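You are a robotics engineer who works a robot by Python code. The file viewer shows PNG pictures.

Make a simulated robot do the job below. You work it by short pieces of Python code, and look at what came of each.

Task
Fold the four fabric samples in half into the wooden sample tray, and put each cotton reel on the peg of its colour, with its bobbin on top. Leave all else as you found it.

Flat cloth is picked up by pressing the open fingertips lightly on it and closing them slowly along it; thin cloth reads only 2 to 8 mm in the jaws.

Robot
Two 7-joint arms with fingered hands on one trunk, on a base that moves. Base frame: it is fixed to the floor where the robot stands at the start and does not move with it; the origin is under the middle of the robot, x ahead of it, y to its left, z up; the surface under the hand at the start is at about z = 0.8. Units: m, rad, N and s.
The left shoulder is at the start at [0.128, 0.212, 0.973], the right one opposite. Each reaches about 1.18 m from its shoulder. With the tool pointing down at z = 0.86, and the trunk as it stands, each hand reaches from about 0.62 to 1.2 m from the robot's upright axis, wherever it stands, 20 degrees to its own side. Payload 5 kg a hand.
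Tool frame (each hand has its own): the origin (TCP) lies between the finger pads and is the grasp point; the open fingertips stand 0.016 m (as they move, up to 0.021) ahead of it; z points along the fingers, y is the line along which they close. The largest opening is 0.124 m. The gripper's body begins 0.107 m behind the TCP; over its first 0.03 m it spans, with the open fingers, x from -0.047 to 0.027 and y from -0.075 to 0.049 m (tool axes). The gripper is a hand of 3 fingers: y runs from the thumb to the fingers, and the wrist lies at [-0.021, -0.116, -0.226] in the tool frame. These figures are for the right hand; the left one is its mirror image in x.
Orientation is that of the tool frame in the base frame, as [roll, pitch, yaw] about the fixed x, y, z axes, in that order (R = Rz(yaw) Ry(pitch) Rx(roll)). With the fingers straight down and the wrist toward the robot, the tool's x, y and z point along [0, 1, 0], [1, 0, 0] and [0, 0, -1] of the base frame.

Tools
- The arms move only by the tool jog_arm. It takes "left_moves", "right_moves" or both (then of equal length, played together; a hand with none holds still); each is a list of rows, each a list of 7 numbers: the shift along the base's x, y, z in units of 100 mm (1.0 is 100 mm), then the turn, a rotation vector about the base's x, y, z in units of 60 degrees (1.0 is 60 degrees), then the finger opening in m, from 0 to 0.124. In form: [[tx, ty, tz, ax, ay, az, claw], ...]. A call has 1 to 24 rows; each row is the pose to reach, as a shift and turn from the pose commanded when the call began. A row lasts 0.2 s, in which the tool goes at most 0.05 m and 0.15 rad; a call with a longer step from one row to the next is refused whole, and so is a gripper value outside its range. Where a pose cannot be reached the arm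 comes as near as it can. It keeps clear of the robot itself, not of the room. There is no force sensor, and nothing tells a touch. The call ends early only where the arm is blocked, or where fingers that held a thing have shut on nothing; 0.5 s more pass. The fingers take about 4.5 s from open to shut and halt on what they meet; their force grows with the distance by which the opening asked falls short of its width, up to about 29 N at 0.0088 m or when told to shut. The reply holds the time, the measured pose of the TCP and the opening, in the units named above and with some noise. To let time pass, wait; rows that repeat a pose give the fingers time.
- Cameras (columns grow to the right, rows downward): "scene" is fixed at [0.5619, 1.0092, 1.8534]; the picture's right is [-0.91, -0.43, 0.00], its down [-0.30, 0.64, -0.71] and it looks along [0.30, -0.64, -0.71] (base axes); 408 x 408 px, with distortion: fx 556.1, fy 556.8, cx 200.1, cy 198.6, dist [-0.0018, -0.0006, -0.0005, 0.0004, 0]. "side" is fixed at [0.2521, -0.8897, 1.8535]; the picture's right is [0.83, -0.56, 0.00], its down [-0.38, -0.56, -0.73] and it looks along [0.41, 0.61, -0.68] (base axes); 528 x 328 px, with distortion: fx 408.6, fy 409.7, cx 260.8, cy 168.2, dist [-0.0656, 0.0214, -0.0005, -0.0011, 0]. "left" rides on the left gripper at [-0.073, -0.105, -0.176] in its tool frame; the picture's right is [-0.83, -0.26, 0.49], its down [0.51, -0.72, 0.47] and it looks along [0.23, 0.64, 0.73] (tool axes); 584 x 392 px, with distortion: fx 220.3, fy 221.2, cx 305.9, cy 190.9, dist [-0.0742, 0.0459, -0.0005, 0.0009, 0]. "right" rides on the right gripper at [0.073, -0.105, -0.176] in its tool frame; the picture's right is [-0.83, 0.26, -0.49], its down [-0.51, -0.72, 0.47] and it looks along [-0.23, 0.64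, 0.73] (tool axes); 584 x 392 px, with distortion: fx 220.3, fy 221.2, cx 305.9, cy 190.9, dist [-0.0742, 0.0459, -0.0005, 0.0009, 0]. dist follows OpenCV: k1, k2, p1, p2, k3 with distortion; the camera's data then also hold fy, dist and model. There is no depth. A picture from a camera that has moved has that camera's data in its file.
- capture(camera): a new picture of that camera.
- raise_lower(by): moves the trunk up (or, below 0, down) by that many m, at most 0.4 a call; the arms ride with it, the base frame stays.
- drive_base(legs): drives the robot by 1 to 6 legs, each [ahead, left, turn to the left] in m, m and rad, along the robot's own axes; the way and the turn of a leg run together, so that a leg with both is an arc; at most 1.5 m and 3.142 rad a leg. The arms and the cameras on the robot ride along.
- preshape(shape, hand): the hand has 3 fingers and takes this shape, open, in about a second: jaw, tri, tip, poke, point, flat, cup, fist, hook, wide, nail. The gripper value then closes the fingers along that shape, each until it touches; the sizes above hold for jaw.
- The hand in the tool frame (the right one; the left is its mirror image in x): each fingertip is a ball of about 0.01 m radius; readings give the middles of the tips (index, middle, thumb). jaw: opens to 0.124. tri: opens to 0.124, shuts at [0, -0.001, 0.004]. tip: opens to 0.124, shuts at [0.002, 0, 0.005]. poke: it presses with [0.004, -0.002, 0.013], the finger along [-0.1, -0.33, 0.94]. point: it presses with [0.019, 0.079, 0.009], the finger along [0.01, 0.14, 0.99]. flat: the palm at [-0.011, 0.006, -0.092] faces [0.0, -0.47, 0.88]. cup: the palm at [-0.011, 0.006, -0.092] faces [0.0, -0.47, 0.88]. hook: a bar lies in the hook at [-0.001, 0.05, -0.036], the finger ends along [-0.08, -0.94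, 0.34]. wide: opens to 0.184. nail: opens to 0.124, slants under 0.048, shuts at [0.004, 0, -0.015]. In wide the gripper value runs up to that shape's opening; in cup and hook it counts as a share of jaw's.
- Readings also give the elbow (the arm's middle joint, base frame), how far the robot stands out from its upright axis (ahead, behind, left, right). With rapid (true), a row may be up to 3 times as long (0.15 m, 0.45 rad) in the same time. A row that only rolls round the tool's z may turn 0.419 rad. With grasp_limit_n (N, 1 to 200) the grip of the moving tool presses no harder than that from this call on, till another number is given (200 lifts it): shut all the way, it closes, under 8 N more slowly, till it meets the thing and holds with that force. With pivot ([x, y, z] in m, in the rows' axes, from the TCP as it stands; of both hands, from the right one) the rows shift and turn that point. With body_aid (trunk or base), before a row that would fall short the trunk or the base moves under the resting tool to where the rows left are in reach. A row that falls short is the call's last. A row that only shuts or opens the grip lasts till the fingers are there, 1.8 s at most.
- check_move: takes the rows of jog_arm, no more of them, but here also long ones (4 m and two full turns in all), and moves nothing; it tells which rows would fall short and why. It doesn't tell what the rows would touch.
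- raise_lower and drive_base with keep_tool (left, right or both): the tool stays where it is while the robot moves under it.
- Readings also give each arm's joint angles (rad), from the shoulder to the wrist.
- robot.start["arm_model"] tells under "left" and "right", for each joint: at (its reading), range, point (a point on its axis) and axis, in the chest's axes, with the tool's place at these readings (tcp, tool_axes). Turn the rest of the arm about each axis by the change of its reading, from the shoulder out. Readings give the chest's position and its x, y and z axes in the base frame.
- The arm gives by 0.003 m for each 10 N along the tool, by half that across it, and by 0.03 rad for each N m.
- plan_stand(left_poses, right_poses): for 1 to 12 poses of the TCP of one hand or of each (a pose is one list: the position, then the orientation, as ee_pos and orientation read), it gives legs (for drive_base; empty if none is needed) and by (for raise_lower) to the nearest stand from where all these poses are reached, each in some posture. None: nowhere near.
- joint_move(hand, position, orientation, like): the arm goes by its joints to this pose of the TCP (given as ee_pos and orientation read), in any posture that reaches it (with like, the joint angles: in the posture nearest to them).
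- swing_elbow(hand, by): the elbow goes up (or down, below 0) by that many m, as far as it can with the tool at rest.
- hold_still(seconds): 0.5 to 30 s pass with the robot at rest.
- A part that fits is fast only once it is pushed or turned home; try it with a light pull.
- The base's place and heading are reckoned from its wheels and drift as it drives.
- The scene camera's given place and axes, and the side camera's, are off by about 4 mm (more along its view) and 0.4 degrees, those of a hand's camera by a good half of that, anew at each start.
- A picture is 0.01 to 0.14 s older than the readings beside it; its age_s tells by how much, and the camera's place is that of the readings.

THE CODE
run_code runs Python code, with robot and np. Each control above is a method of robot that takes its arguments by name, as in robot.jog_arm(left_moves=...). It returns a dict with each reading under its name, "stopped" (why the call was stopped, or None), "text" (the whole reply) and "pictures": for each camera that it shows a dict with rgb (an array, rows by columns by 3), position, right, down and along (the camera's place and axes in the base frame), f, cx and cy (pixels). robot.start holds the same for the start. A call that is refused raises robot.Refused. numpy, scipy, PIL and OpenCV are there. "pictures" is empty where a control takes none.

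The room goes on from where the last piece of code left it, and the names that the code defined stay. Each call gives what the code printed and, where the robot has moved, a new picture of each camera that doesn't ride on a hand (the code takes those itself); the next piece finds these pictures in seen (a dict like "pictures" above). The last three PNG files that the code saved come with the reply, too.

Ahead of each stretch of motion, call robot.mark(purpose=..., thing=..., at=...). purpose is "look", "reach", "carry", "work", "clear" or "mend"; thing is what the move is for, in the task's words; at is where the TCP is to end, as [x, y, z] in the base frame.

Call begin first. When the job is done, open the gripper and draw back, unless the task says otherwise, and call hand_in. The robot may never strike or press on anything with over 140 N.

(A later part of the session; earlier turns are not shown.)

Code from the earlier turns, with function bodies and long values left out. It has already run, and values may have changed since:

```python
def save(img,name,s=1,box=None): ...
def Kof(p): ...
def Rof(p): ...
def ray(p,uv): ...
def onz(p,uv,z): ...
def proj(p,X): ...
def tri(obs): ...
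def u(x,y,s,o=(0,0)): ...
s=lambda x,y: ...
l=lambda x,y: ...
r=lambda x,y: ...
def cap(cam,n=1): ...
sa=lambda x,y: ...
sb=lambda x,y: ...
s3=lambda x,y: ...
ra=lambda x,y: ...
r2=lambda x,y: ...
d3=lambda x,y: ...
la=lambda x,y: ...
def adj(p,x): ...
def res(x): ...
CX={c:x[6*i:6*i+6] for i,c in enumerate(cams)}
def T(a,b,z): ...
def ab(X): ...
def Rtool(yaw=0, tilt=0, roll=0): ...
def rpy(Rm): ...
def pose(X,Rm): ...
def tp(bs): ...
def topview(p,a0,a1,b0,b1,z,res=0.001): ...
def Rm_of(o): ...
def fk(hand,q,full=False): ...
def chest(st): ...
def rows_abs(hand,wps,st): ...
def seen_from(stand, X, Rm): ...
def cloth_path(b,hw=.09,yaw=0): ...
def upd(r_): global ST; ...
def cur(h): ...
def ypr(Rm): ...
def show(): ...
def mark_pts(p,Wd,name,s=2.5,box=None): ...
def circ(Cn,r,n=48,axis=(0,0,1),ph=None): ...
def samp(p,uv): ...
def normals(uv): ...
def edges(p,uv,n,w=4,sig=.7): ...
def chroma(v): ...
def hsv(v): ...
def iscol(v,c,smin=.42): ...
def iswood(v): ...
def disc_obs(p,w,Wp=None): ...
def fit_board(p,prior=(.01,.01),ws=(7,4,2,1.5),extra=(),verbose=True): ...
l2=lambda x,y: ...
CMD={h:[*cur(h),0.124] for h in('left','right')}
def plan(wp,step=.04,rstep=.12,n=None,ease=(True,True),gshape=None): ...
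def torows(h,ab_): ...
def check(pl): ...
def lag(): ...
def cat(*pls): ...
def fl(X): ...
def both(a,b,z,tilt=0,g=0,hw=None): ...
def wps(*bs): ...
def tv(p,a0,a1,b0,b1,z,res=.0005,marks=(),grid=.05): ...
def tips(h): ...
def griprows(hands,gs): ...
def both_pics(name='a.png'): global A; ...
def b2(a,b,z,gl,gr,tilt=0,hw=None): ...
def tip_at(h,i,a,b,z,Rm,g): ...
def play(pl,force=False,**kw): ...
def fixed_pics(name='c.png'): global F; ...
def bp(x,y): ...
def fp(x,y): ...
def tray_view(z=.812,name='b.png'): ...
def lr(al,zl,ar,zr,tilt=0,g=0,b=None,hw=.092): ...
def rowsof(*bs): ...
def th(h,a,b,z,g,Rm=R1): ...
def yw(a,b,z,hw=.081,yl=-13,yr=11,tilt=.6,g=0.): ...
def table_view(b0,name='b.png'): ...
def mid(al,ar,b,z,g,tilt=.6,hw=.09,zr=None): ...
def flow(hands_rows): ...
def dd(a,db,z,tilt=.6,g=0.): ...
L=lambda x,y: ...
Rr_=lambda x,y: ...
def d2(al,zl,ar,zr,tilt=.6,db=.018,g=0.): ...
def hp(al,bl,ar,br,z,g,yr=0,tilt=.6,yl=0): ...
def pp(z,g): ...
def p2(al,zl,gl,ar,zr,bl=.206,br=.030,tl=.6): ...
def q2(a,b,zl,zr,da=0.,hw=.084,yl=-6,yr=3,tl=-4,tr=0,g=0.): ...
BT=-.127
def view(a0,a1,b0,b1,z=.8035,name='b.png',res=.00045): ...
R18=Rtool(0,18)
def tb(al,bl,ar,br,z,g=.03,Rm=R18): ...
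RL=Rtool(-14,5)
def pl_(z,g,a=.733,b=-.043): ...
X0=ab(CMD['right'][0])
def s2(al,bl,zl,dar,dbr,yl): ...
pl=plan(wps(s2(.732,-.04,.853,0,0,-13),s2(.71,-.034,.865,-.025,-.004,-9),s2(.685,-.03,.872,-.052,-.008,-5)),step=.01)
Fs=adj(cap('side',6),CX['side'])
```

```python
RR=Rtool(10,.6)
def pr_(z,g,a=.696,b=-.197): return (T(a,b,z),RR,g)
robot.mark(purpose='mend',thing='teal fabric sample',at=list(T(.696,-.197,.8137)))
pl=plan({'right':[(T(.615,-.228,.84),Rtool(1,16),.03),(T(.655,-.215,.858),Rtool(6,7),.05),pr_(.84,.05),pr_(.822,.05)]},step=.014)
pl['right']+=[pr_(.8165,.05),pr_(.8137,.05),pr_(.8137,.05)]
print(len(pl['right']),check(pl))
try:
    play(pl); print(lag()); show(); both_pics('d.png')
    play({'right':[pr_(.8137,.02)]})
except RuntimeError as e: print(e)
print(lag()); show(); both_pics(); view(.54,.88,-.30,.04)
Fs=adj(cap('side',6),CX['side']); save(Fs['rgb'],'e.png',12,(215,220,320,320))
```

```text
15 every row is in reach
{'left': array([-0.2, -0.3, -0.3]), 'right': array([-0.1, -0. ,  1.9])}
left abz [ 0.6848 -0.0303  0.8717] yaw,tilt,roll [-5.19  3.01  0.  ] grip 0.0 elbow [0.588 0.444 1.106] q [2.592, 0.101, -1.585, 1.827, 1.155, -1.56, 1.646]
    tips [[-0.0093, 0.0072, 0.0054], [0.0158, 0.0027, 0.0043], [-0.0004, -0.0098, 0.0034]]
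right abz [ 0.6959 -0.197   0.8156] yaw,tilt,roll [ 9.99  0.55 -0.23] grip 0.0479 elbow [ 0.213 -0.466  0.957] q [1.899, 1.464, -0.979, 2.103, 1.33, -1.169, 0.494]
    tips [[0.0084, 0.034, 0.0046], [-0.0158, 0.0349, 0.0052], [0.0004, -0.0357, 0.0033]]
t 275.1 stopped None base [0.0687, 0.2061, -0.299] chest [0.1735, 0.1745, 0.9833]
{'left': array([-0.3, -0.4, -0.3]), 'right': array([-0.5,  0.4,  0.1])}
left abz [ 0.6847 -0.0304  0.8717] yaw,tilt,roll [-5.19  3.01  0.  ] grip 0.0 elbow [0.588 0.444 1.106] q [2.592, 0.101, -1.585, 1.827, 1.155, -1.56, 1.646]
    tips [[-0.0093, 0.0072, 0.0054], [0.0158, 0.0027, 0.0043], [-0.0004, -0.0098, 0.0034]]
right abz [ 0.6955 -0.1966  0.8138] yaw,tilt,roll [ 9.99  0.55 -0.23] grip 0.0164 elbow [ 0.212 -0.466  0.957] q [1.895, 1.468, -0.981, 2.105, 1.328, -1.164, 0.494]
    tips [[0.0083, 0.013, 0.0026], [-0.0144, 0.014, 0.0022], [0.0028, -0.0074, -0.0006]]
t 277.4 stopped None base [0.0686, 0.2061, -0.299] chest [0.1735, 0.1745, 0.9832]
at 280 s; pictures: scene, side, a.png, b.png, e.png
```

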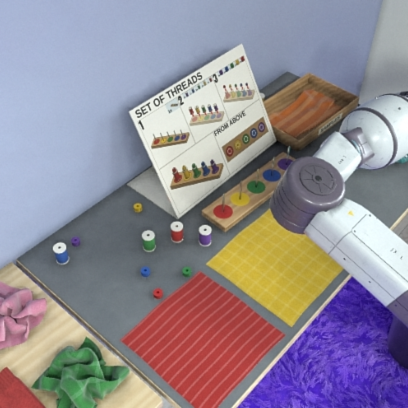

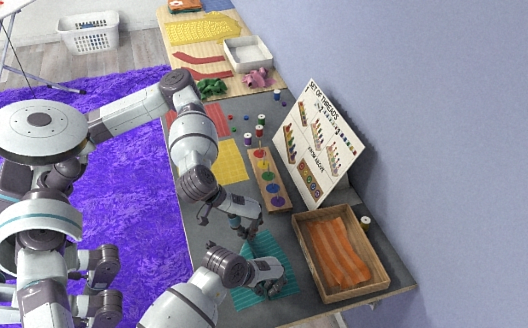

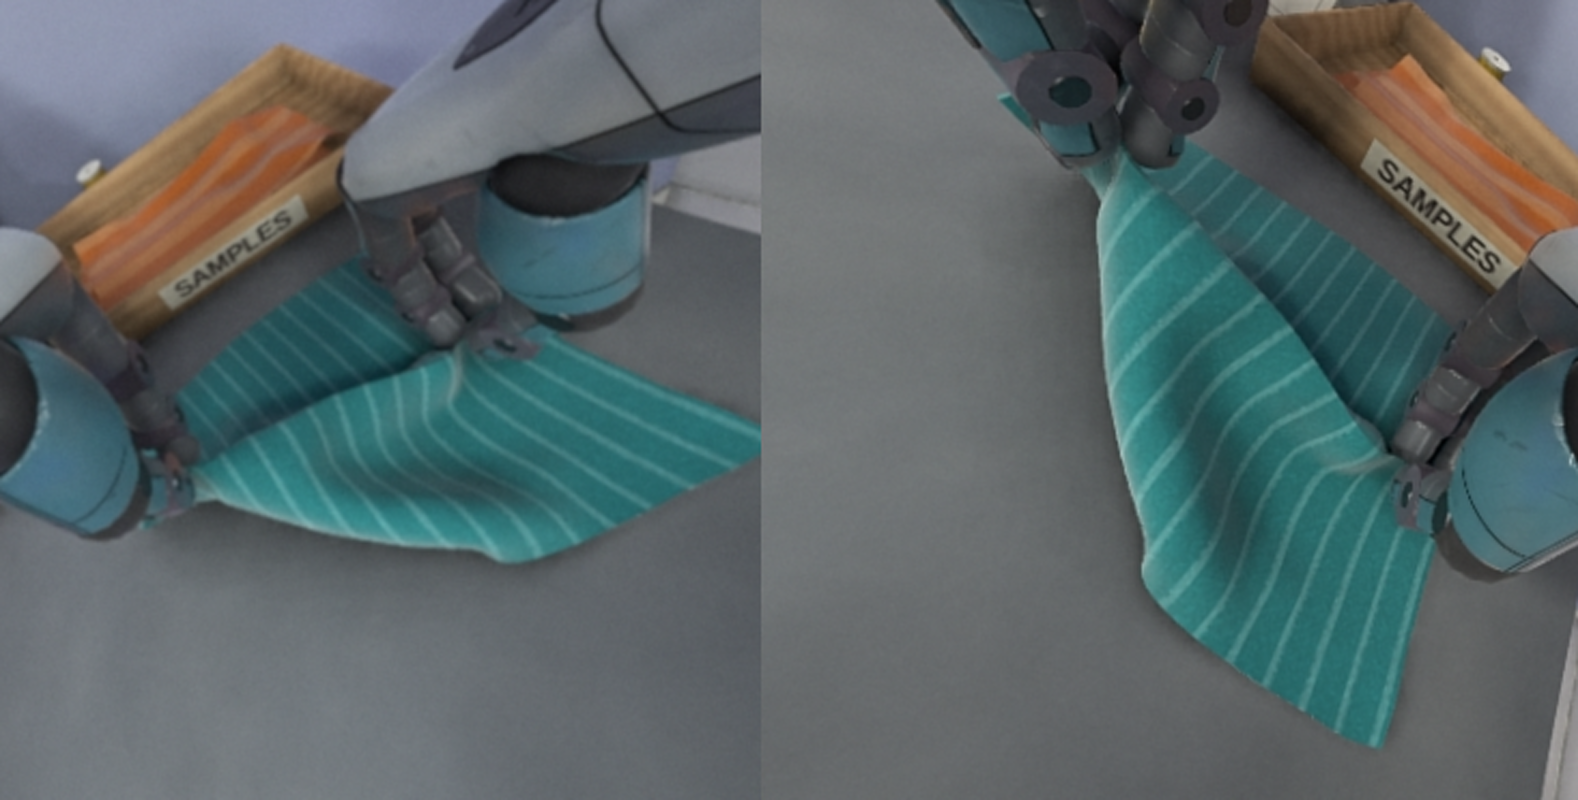

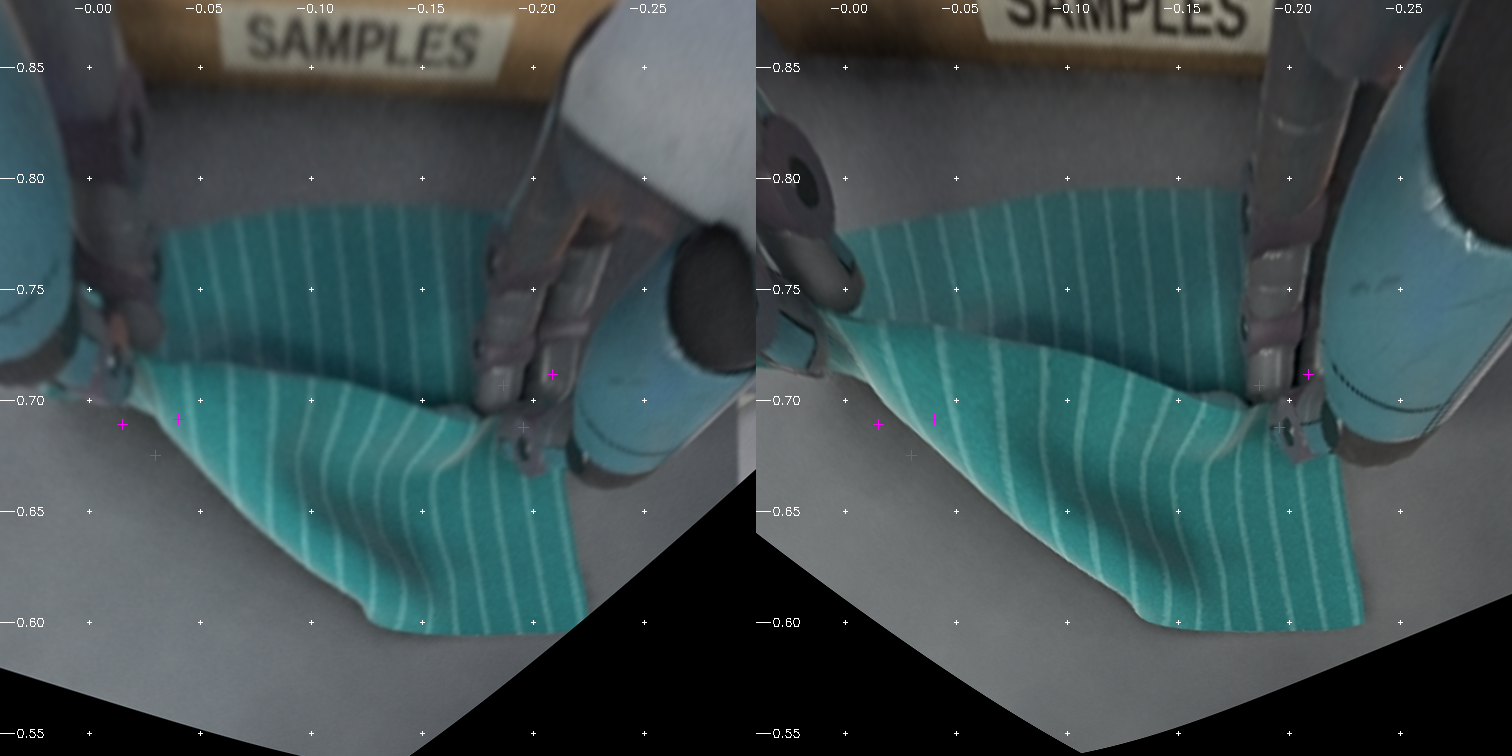

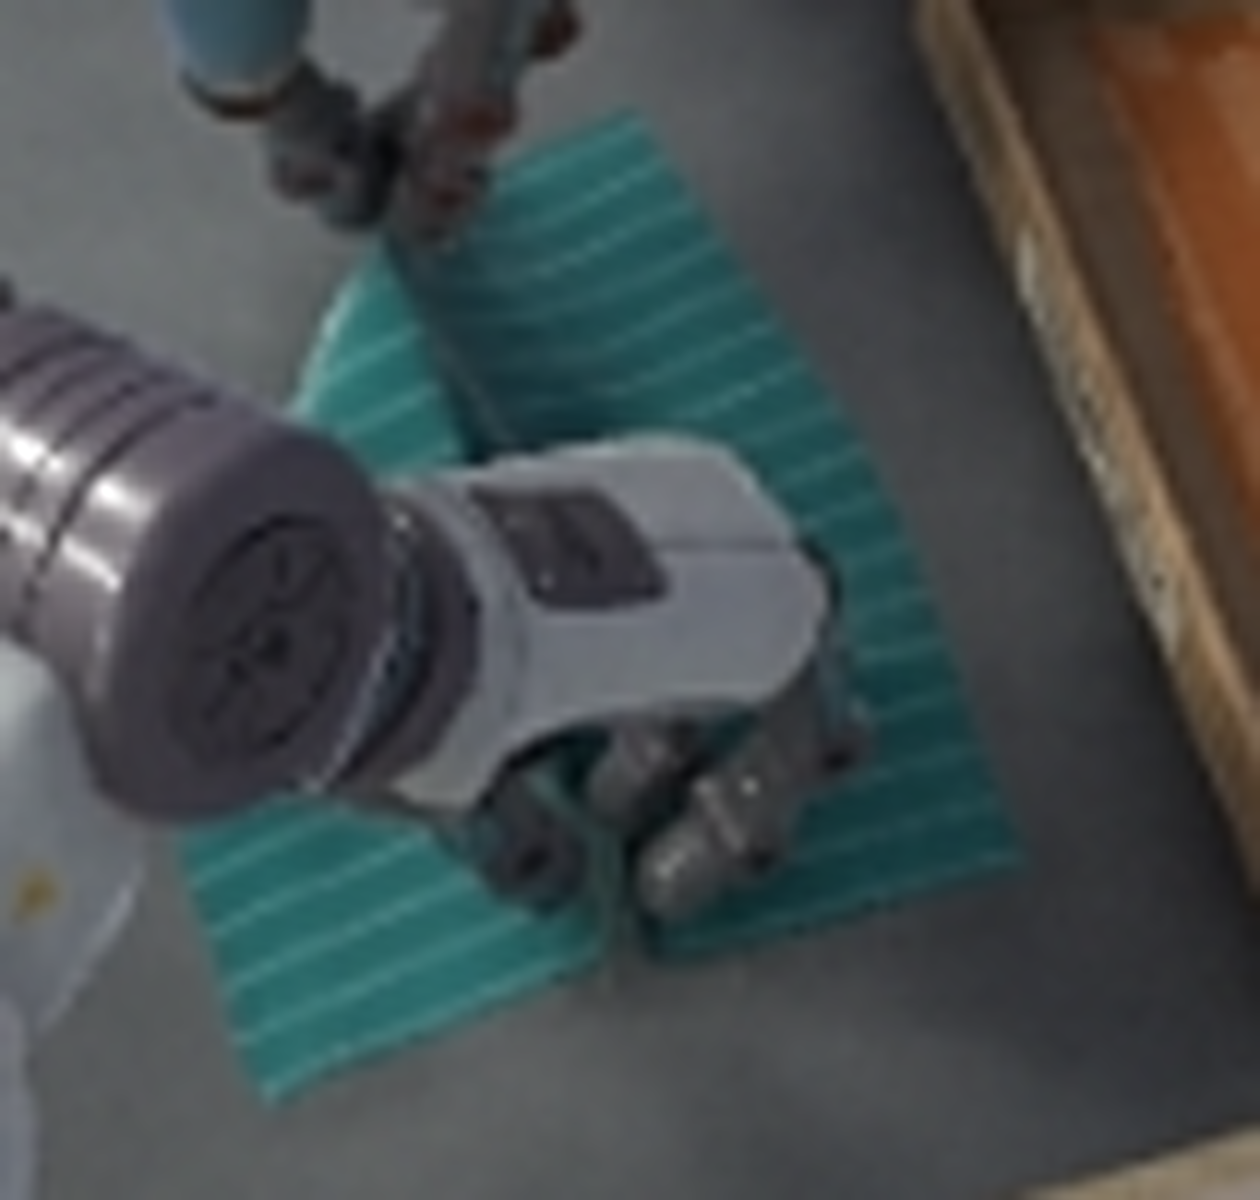

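```python
robot.mark(purpose='carry',thing='teal fabric sample',at=list(T(.72,BT,.95)))
try:
    play({'right':[pr_(.8150,0.),pr_(.817,0.),pr_(.820,0.)]}); show()
    def q3(a,b,zl,zr,hw,da=0.,yl=-3,yr=5,tl=2,tr=.6,g=0.): return {'left':(T(a+da,b+hw,zl),Rtool(yl,tl),g),'right':(T(a,b-hw,zr),Rtool(yr,tr),g)}
    pl=plan(wps(q3(.696,-.117,.882,.85,.089,-.008,-5,8),q3(.70,-.122,.92,.90,.094,-.003),q3(.72,BT,.96,.945,.095)),step=.018)
    play(pl)
except RuntimeError as e: print(e)
print(lag()); show(); both_pics()
Fs=adj(cap('side',6),CX['side']); save(Fs['rgb'],'e.png',12,(215,220,320,320))
```

```text
left abz [ 0.6851 -0.0305  0.8714] yaw,tilt,roll [-5.19  3.01  0.  ] grip 0.0 elbow [0.588 0.444 1.106] q [2.592, 0.101, -1.585, 1.827, 1.155, -1.56, 1.646]
    tips [[-0.0093, 0.0072, 0.0054], [0.0158, 0.0027, 0.0043], [-0.0004, -0.0098, 0.0034]]
right abz [ 0.696  -0.1969  0.8196] yaw,tilt,roll [ 9.99  0.55 -0.23] grip 0.0042 elbow [ 0.213 -0.466  0.957] q [1.902, 1.464, -0.972, 2.103, 1.335, -1.176, 0.492]
    tips [[0.0061, 0.0107, 0.0041], [-0.0149, 0.0089, 0.0045], [-0.0008, -0.009, 0.0015]]
t 280.7 stopped None base [0.0687, 0.2061, -0.299] chest [0.1738, 0.1742, 0.9832]
{'left': array([-0.1, -2.1, -0.7]), 'right': array([-0.2,  0.3,  0.1])}
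left abz [ 0.7199 -0.0341  0.9593] yaw,tilt,roll [-3.19  2.21 -0.11] grip 0.0 elbow [0.576 0.436 1.143] q [2.667, 0.084, -1.508, 1.665, 1.258, -1.593, 1.517]
    tips [[-0.0093, 0.0072, 0.0054], [0.0158, 0.0027, 0.0043], [-0.0004, -0.0098, 0.0034]]
right abz [ 0.7198 -0.2217  0.9451] yaw,tilt,roll [5.29 0.72 0.29] grip 0.0035 elbow [ 0.267 -0.453  0.961] q [2.054, 1.344, -0.833, 1.951, 1.398, -1.466, 0.471]
    tips [[0.0052, 0.0106, 0.0041], [-0.0145, 0.0077, 0.0037], [-0.0008, -0.009, 0.0015]]
t 283.3 stopped None base [0.0687, 0.2061, -0.299] chest [0.1736, 0.1742, 0.9836]
at 285 s; pictures: scene, side, a.png, e.png
```

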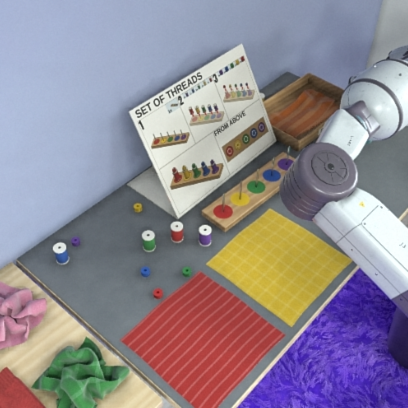

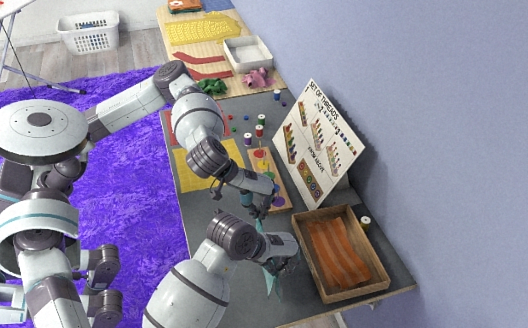

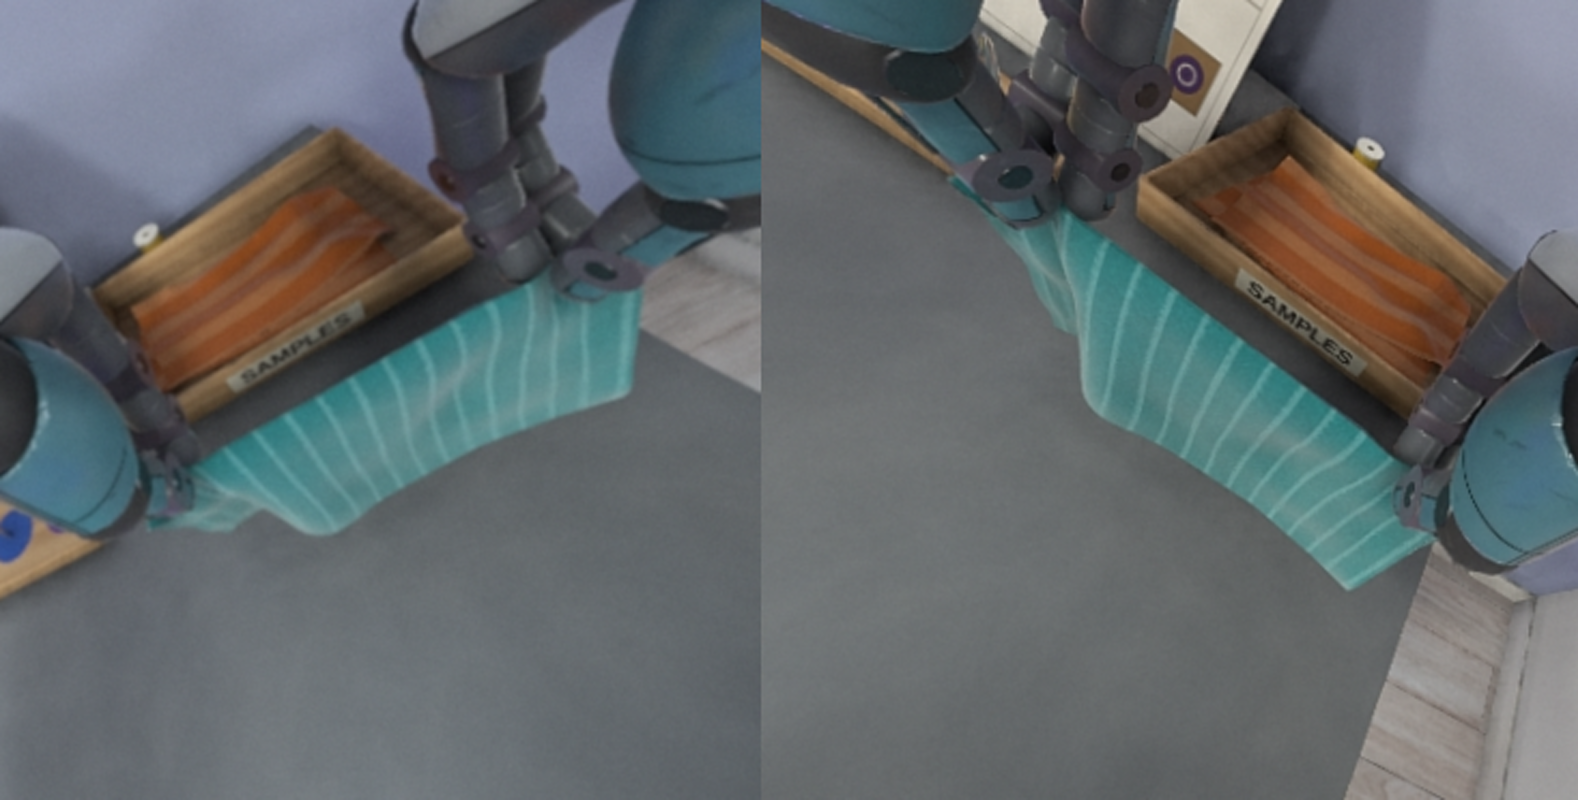

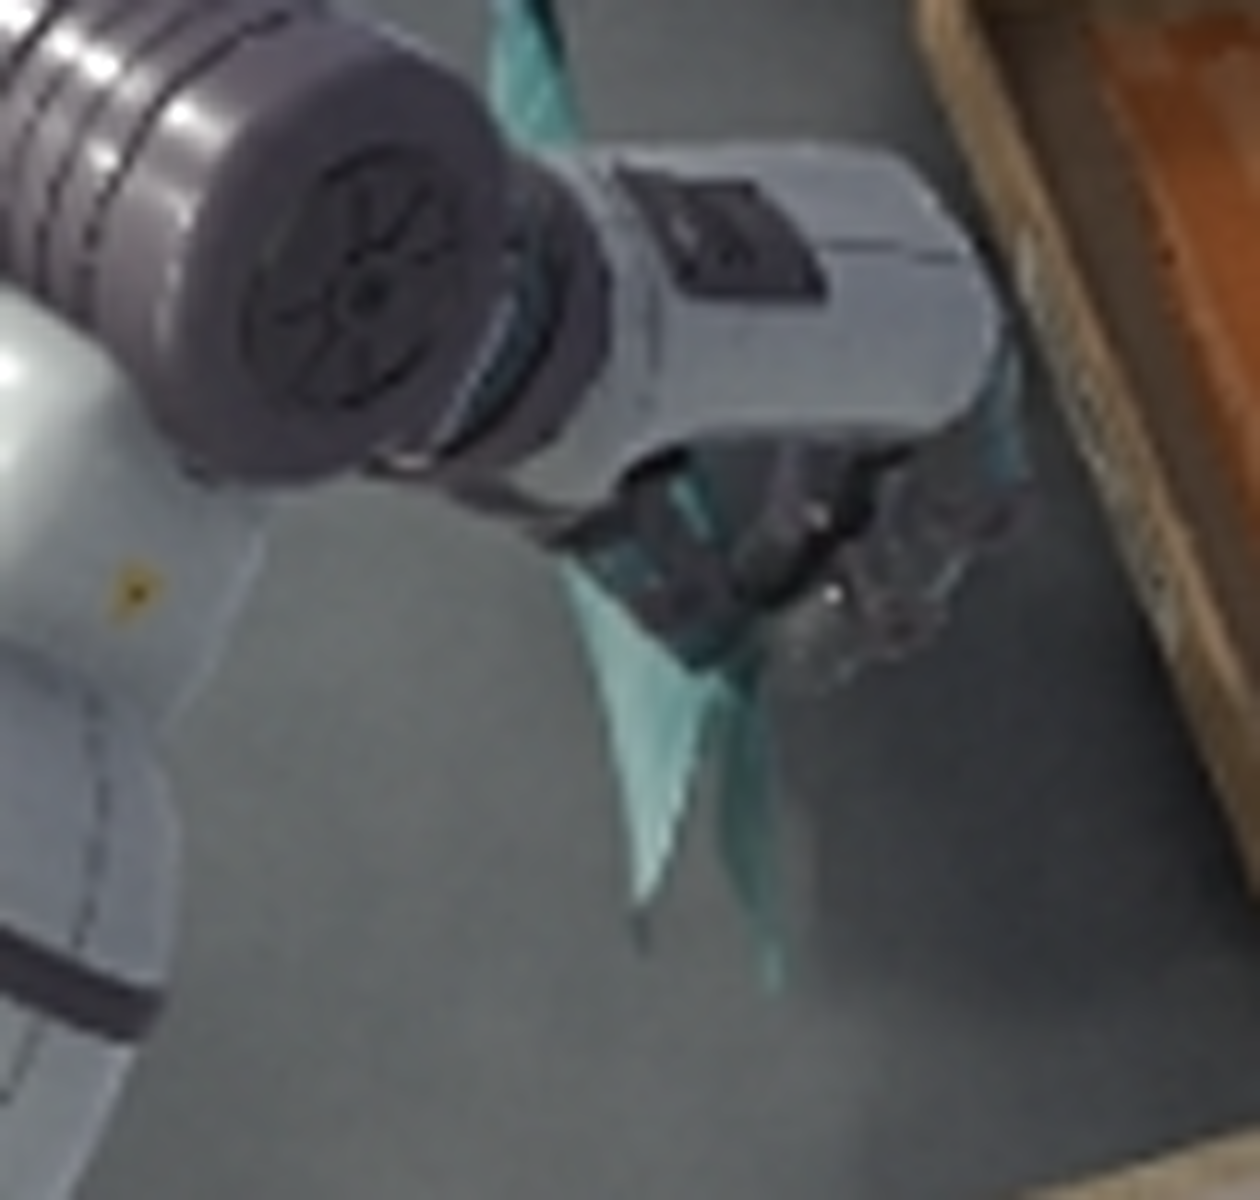

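```python
A={c:cap(c,4) for c in('left','right')}
save(A['right']['rgb'],'d.png',6,(70,80,330,310)); save(A['left']['rgb'],'e.png',6,(285,130,545,290))
Fc=adj(cap('scene',6),CX['scene']); save(Fc['rgb'],'c.png',8,(300,60,408,200))
```

```text
at 285 s; pictures: d.png, e.png, c.png
```

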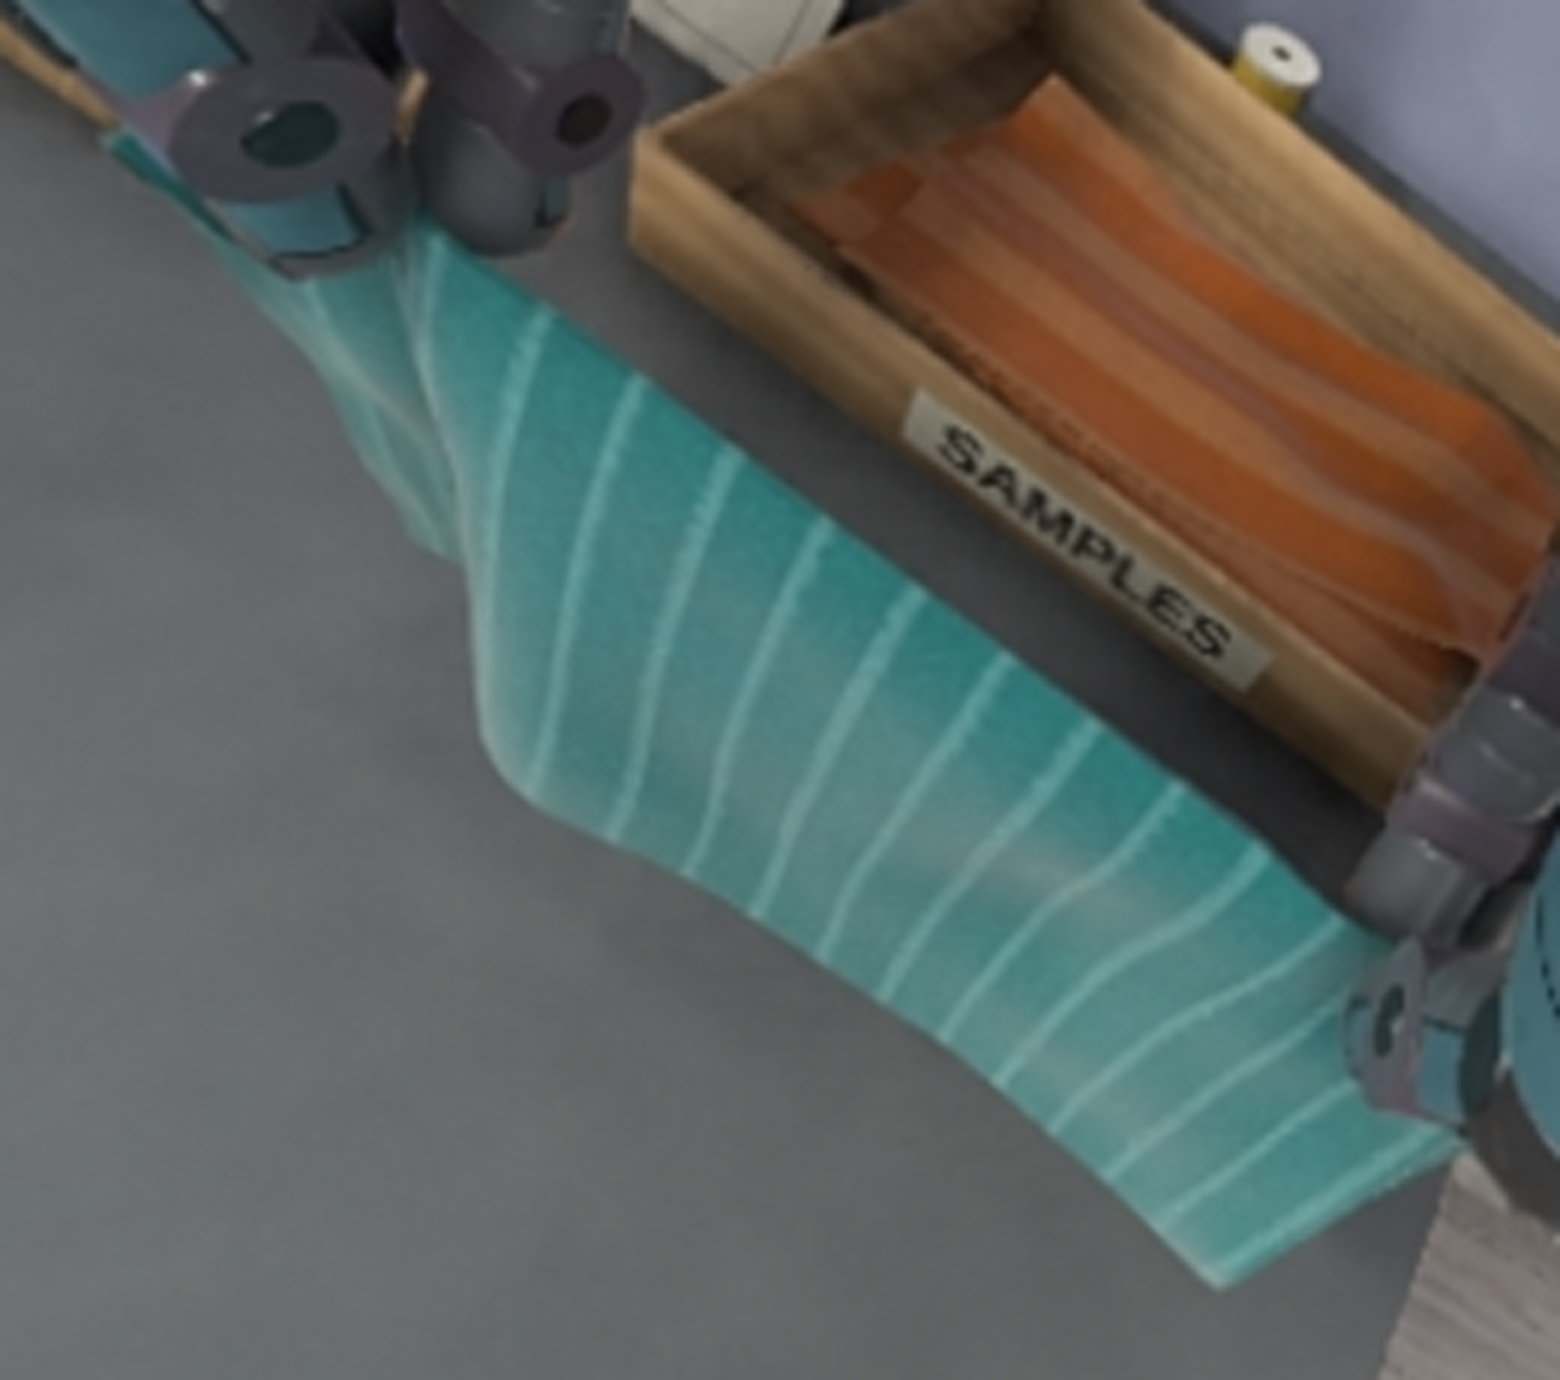

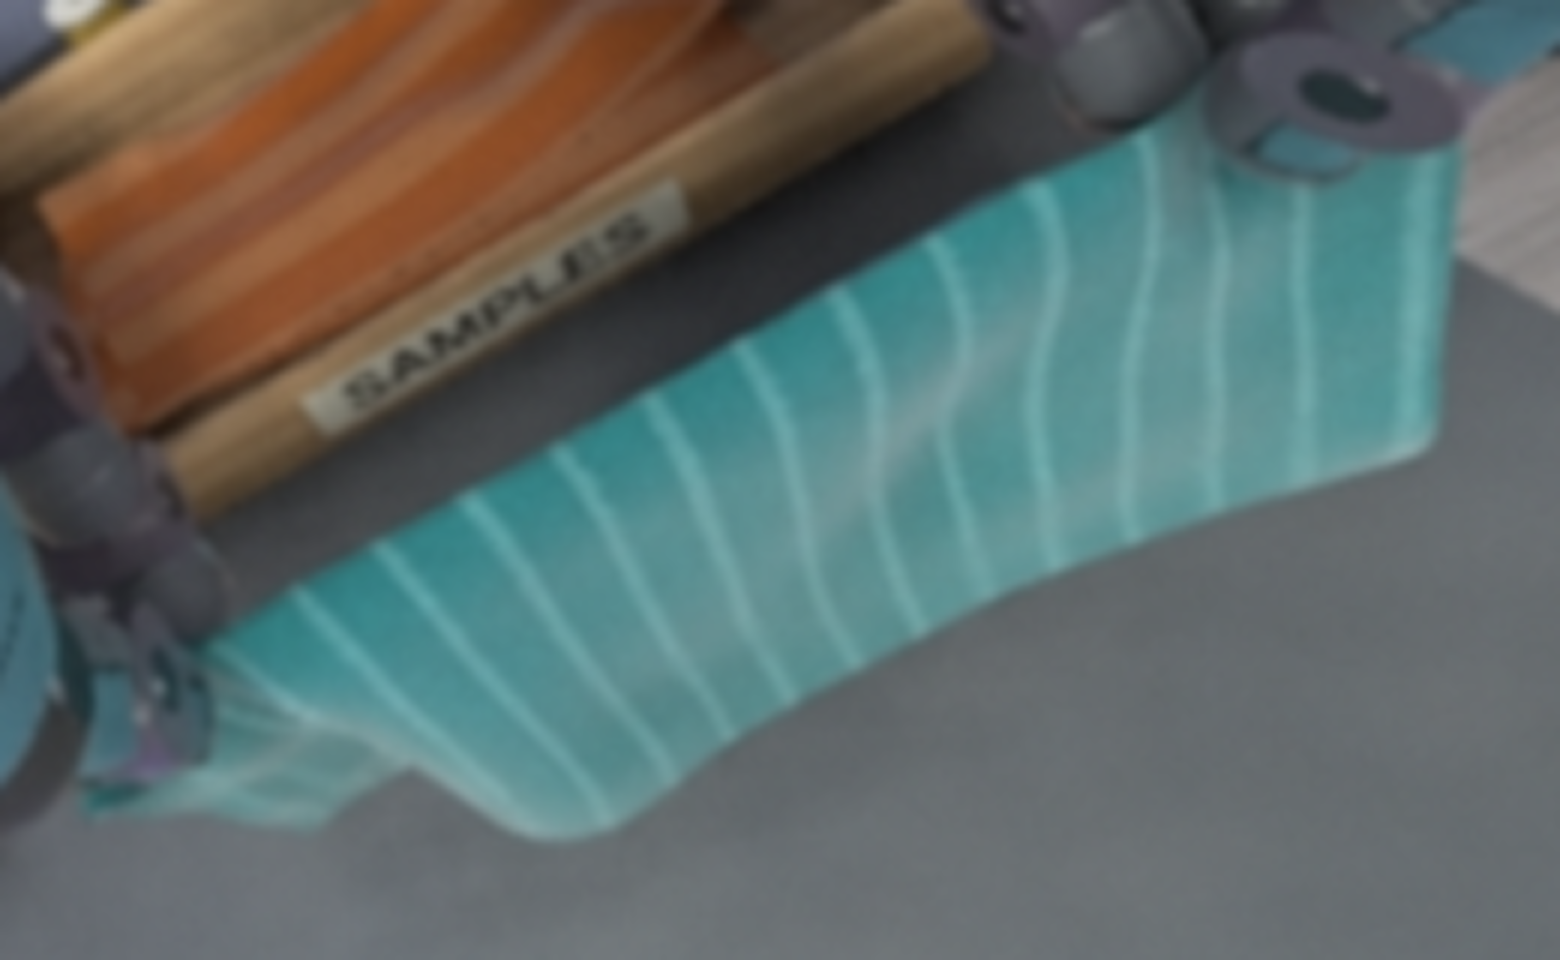

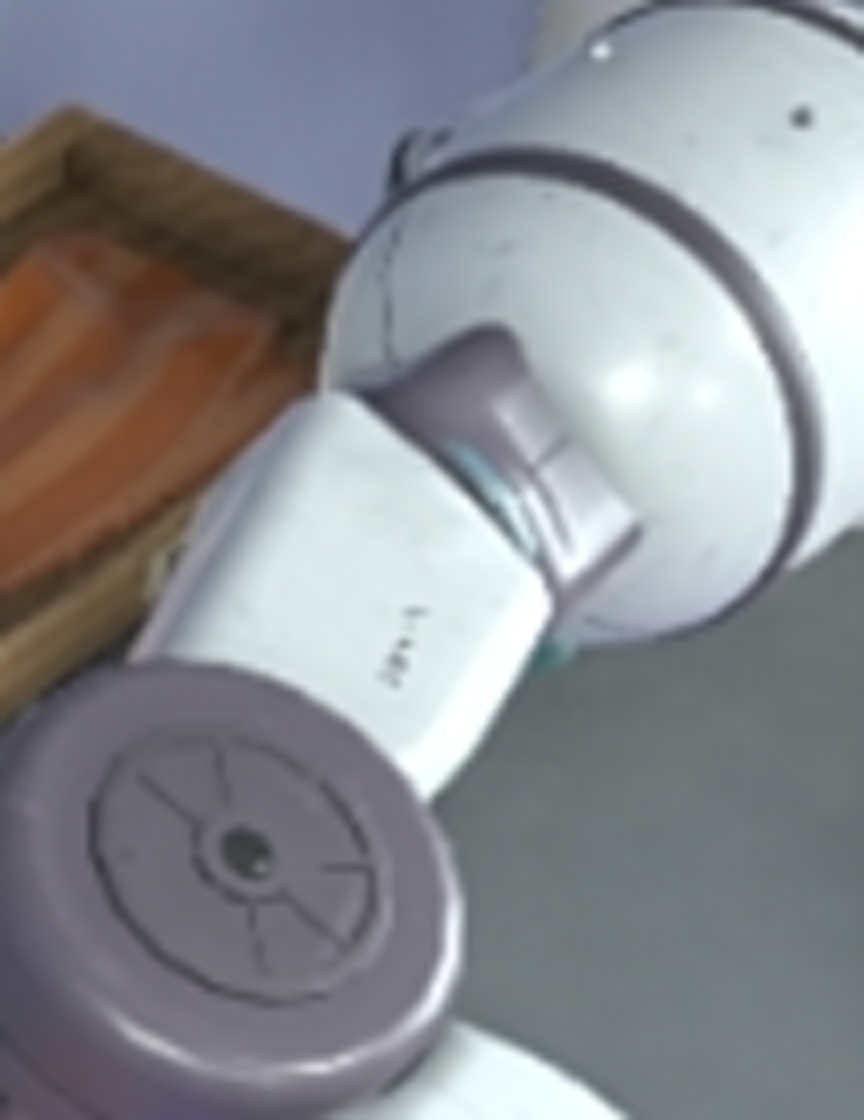

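```python
BT=-.128
robot.mark(purpose='carry',thing='teal fabric sample',at=list(T(.975,BT,.85)))
pl=plan(wps(q3(.79,BT+.02,.938,.925,.0925),q3(.88,BT+.014,.912,.90,.0925,.003,tl=-2,tr=-3),q3(.935,BT+.004,.873,.868,.0925,.007,tl=-6,tr=-8),q3(.97,BT-.002,.85,.85,.0925,.01,tl=-8,tr=-12)),step=.016)
print(len(pl['left']),check(pl))
try: play(pl)
except RuntimeError as e: print(e)
print(lag()); show(); both_pics(); fixed_pics(); tray_view(.82)
```

```text
20 every row is in reach
{'left': array([ 0.6,  0.1, -0.6]), 'right': array([-0.5,  1.1,  0.2])}
left abz [ 0.9806 -0.0374  0.8494] yaw,tilt,roll [-3.13 -7.88  0.11] grip 0.0 elbow [0.584 0.296 1.037] q [2.44, -0.211, -1.538, 0.642, 1.279, -1.33, 0.826]
    tips [[-0.0093, 0.0072, 0.0054], [0.0158, 0.0027, 0.0043], [-0.0004, -0.0098, 0.0034]]
right abz [ 0.9695 -0.2214  0.8502] yaw,tilt,roll [  5.12 -12.01  -0.11] grip 0.0035 elbow [ 0.493 -0.306  0.945] q [2.171, 0.775, -0.997, 1.08, 1.187, -1.511, 0.12]
    tips [[0.0052, 0.0106, 0.0041], [-0.0145, 0.0077, 0.0037], [-0.0008, -0.009, 0.0015]]
t 289.3 stopped None base [0.0687, 0.2061, -0.299] chest [0.173, 0.1749, 0.9856]
at 289 s; pictures: scene, side, a.png, c.png, b.png
```

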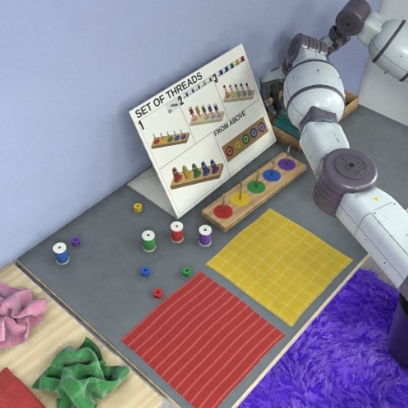

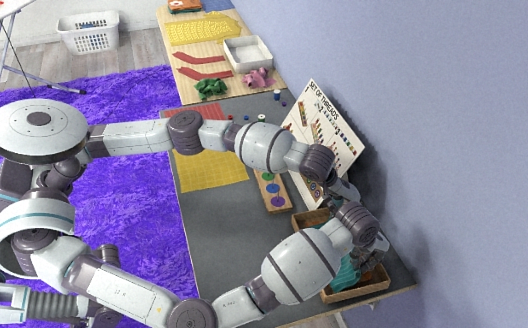

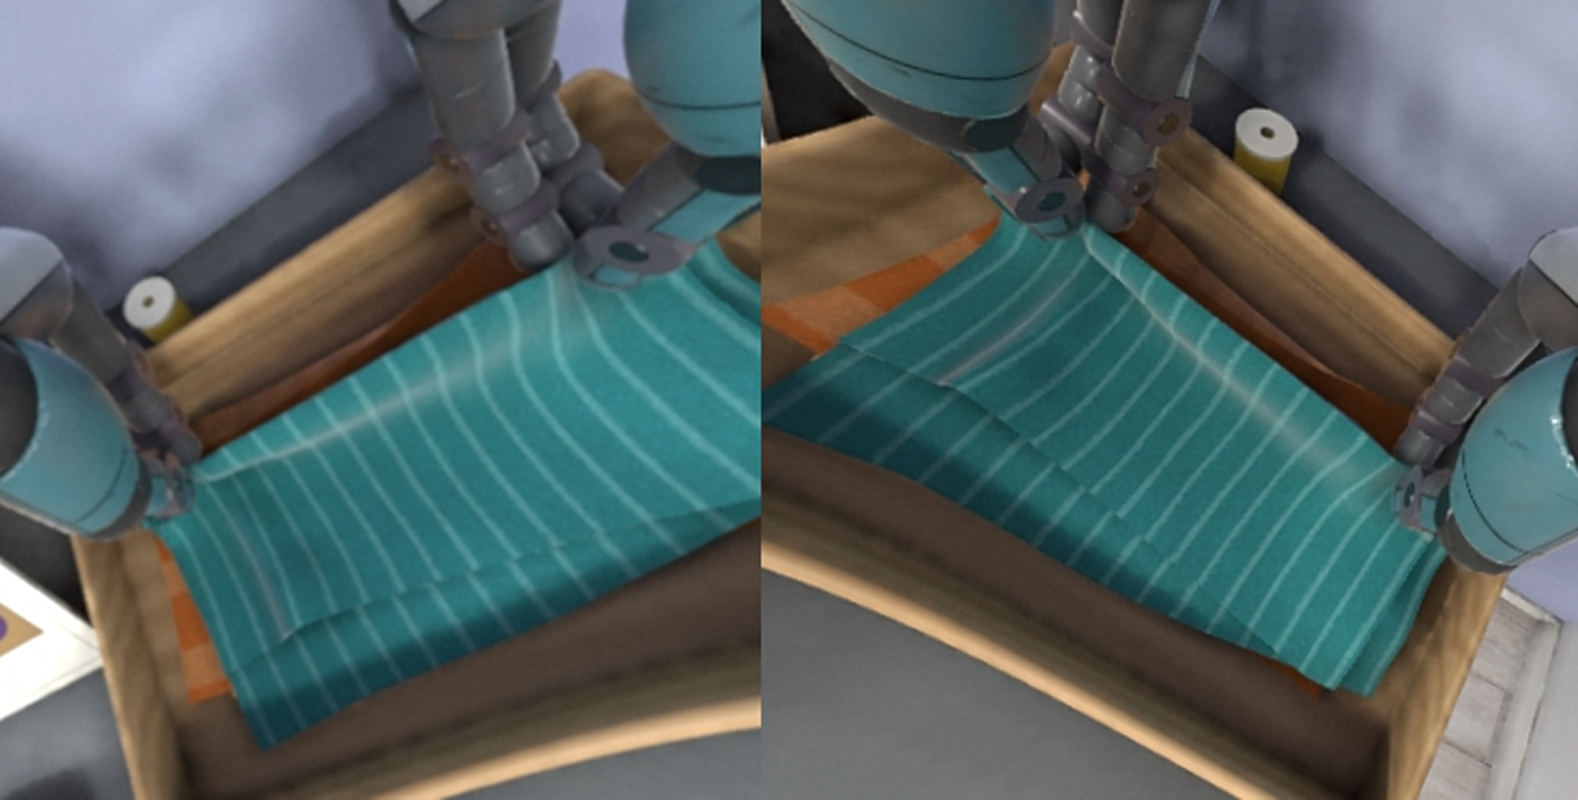

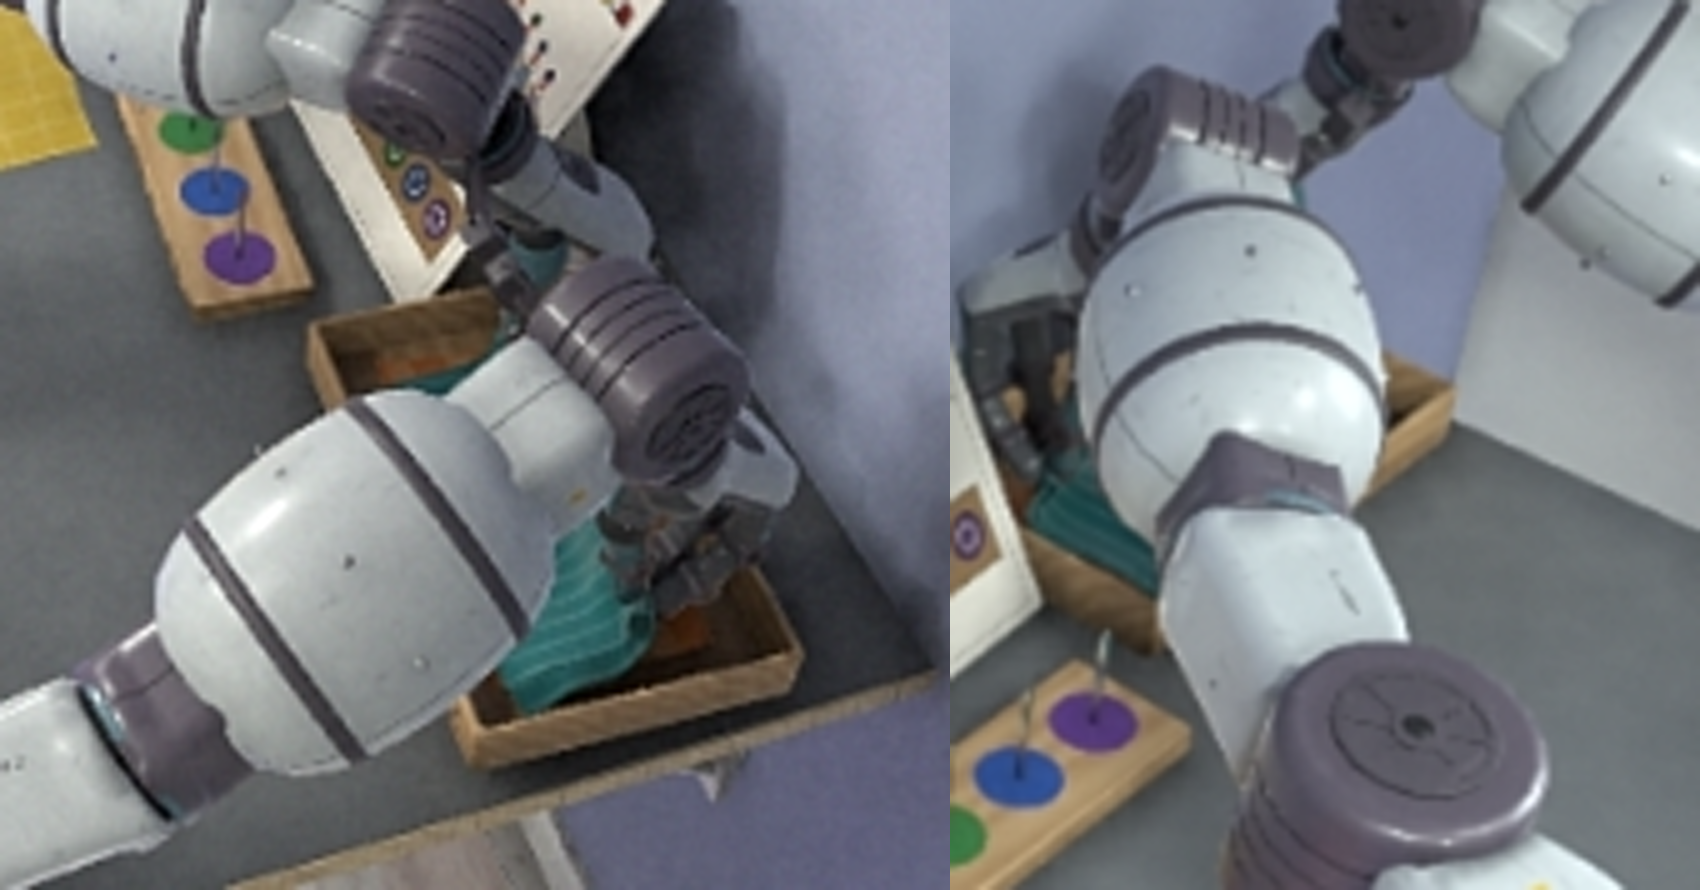

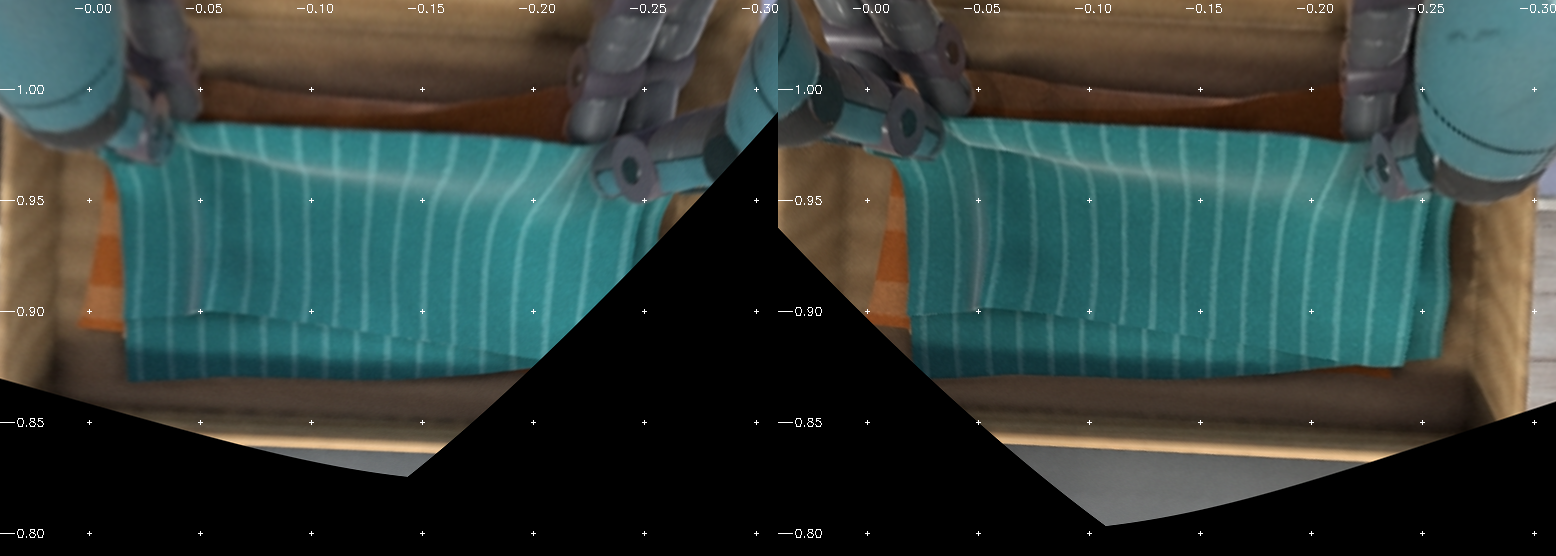

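```python
robot.mark(purpose='clear',thing='teal fabric sample',at=list(T(.95,BT,.91)))
try:
    play(griprows(['left','right'],[.02]))
    pl=plan(wps(q3(.972,BT-.002,.875,.875,.0925,.008,tl=-4,tr=-7,g=.024),q3(.945,BT-.002,.915,.915,.092,0,yl=0,yr=2,tl=.6,tr=0,g=.034)),step=.02)
    play(pl)
except RuntimeError as e: print(e)
show(); both_pics(); fixed_pics(); tray_view(.822)
```

```text
left abz [ 0.9452 -0.0383  0.9143] yaw,tilt,roll [ 0.02  0.61 -0.11] grip 0.0322 elbow [0.588 0.353 1.082] q [2.539, -0.091, -1.574, 0.979, 1.201, -1.368, 1.107]
    tips [[-0.0093, 0.0265, 0.0051], [0.0157, 0.0275, 0.0049], [0.0001, -0.0277, 0.0043]]
right abz [ 0.9452 -0.2217  0.9149] yaw,tilt,roll [ 2.09 -0.03 -0.11] grip 0.0325 elbow [ 0.447 -0.354  0.947] q [2.161, 0.913, -0.951, 1.347, 1.161, -1.424, 0.29]
    tips [[0.0077, 0.0255, 0.0054], [-0.0148, 0.0257, 0.0048], [0.0004, -0.028, 0.0039]]
t 292.0 stopped None base [0.0687, 0.2061, -0.299] chest [0.1735, 0.1745, 0.9845]
at 292 s; pictures: scene, side, a.png, c.png, b.png
```

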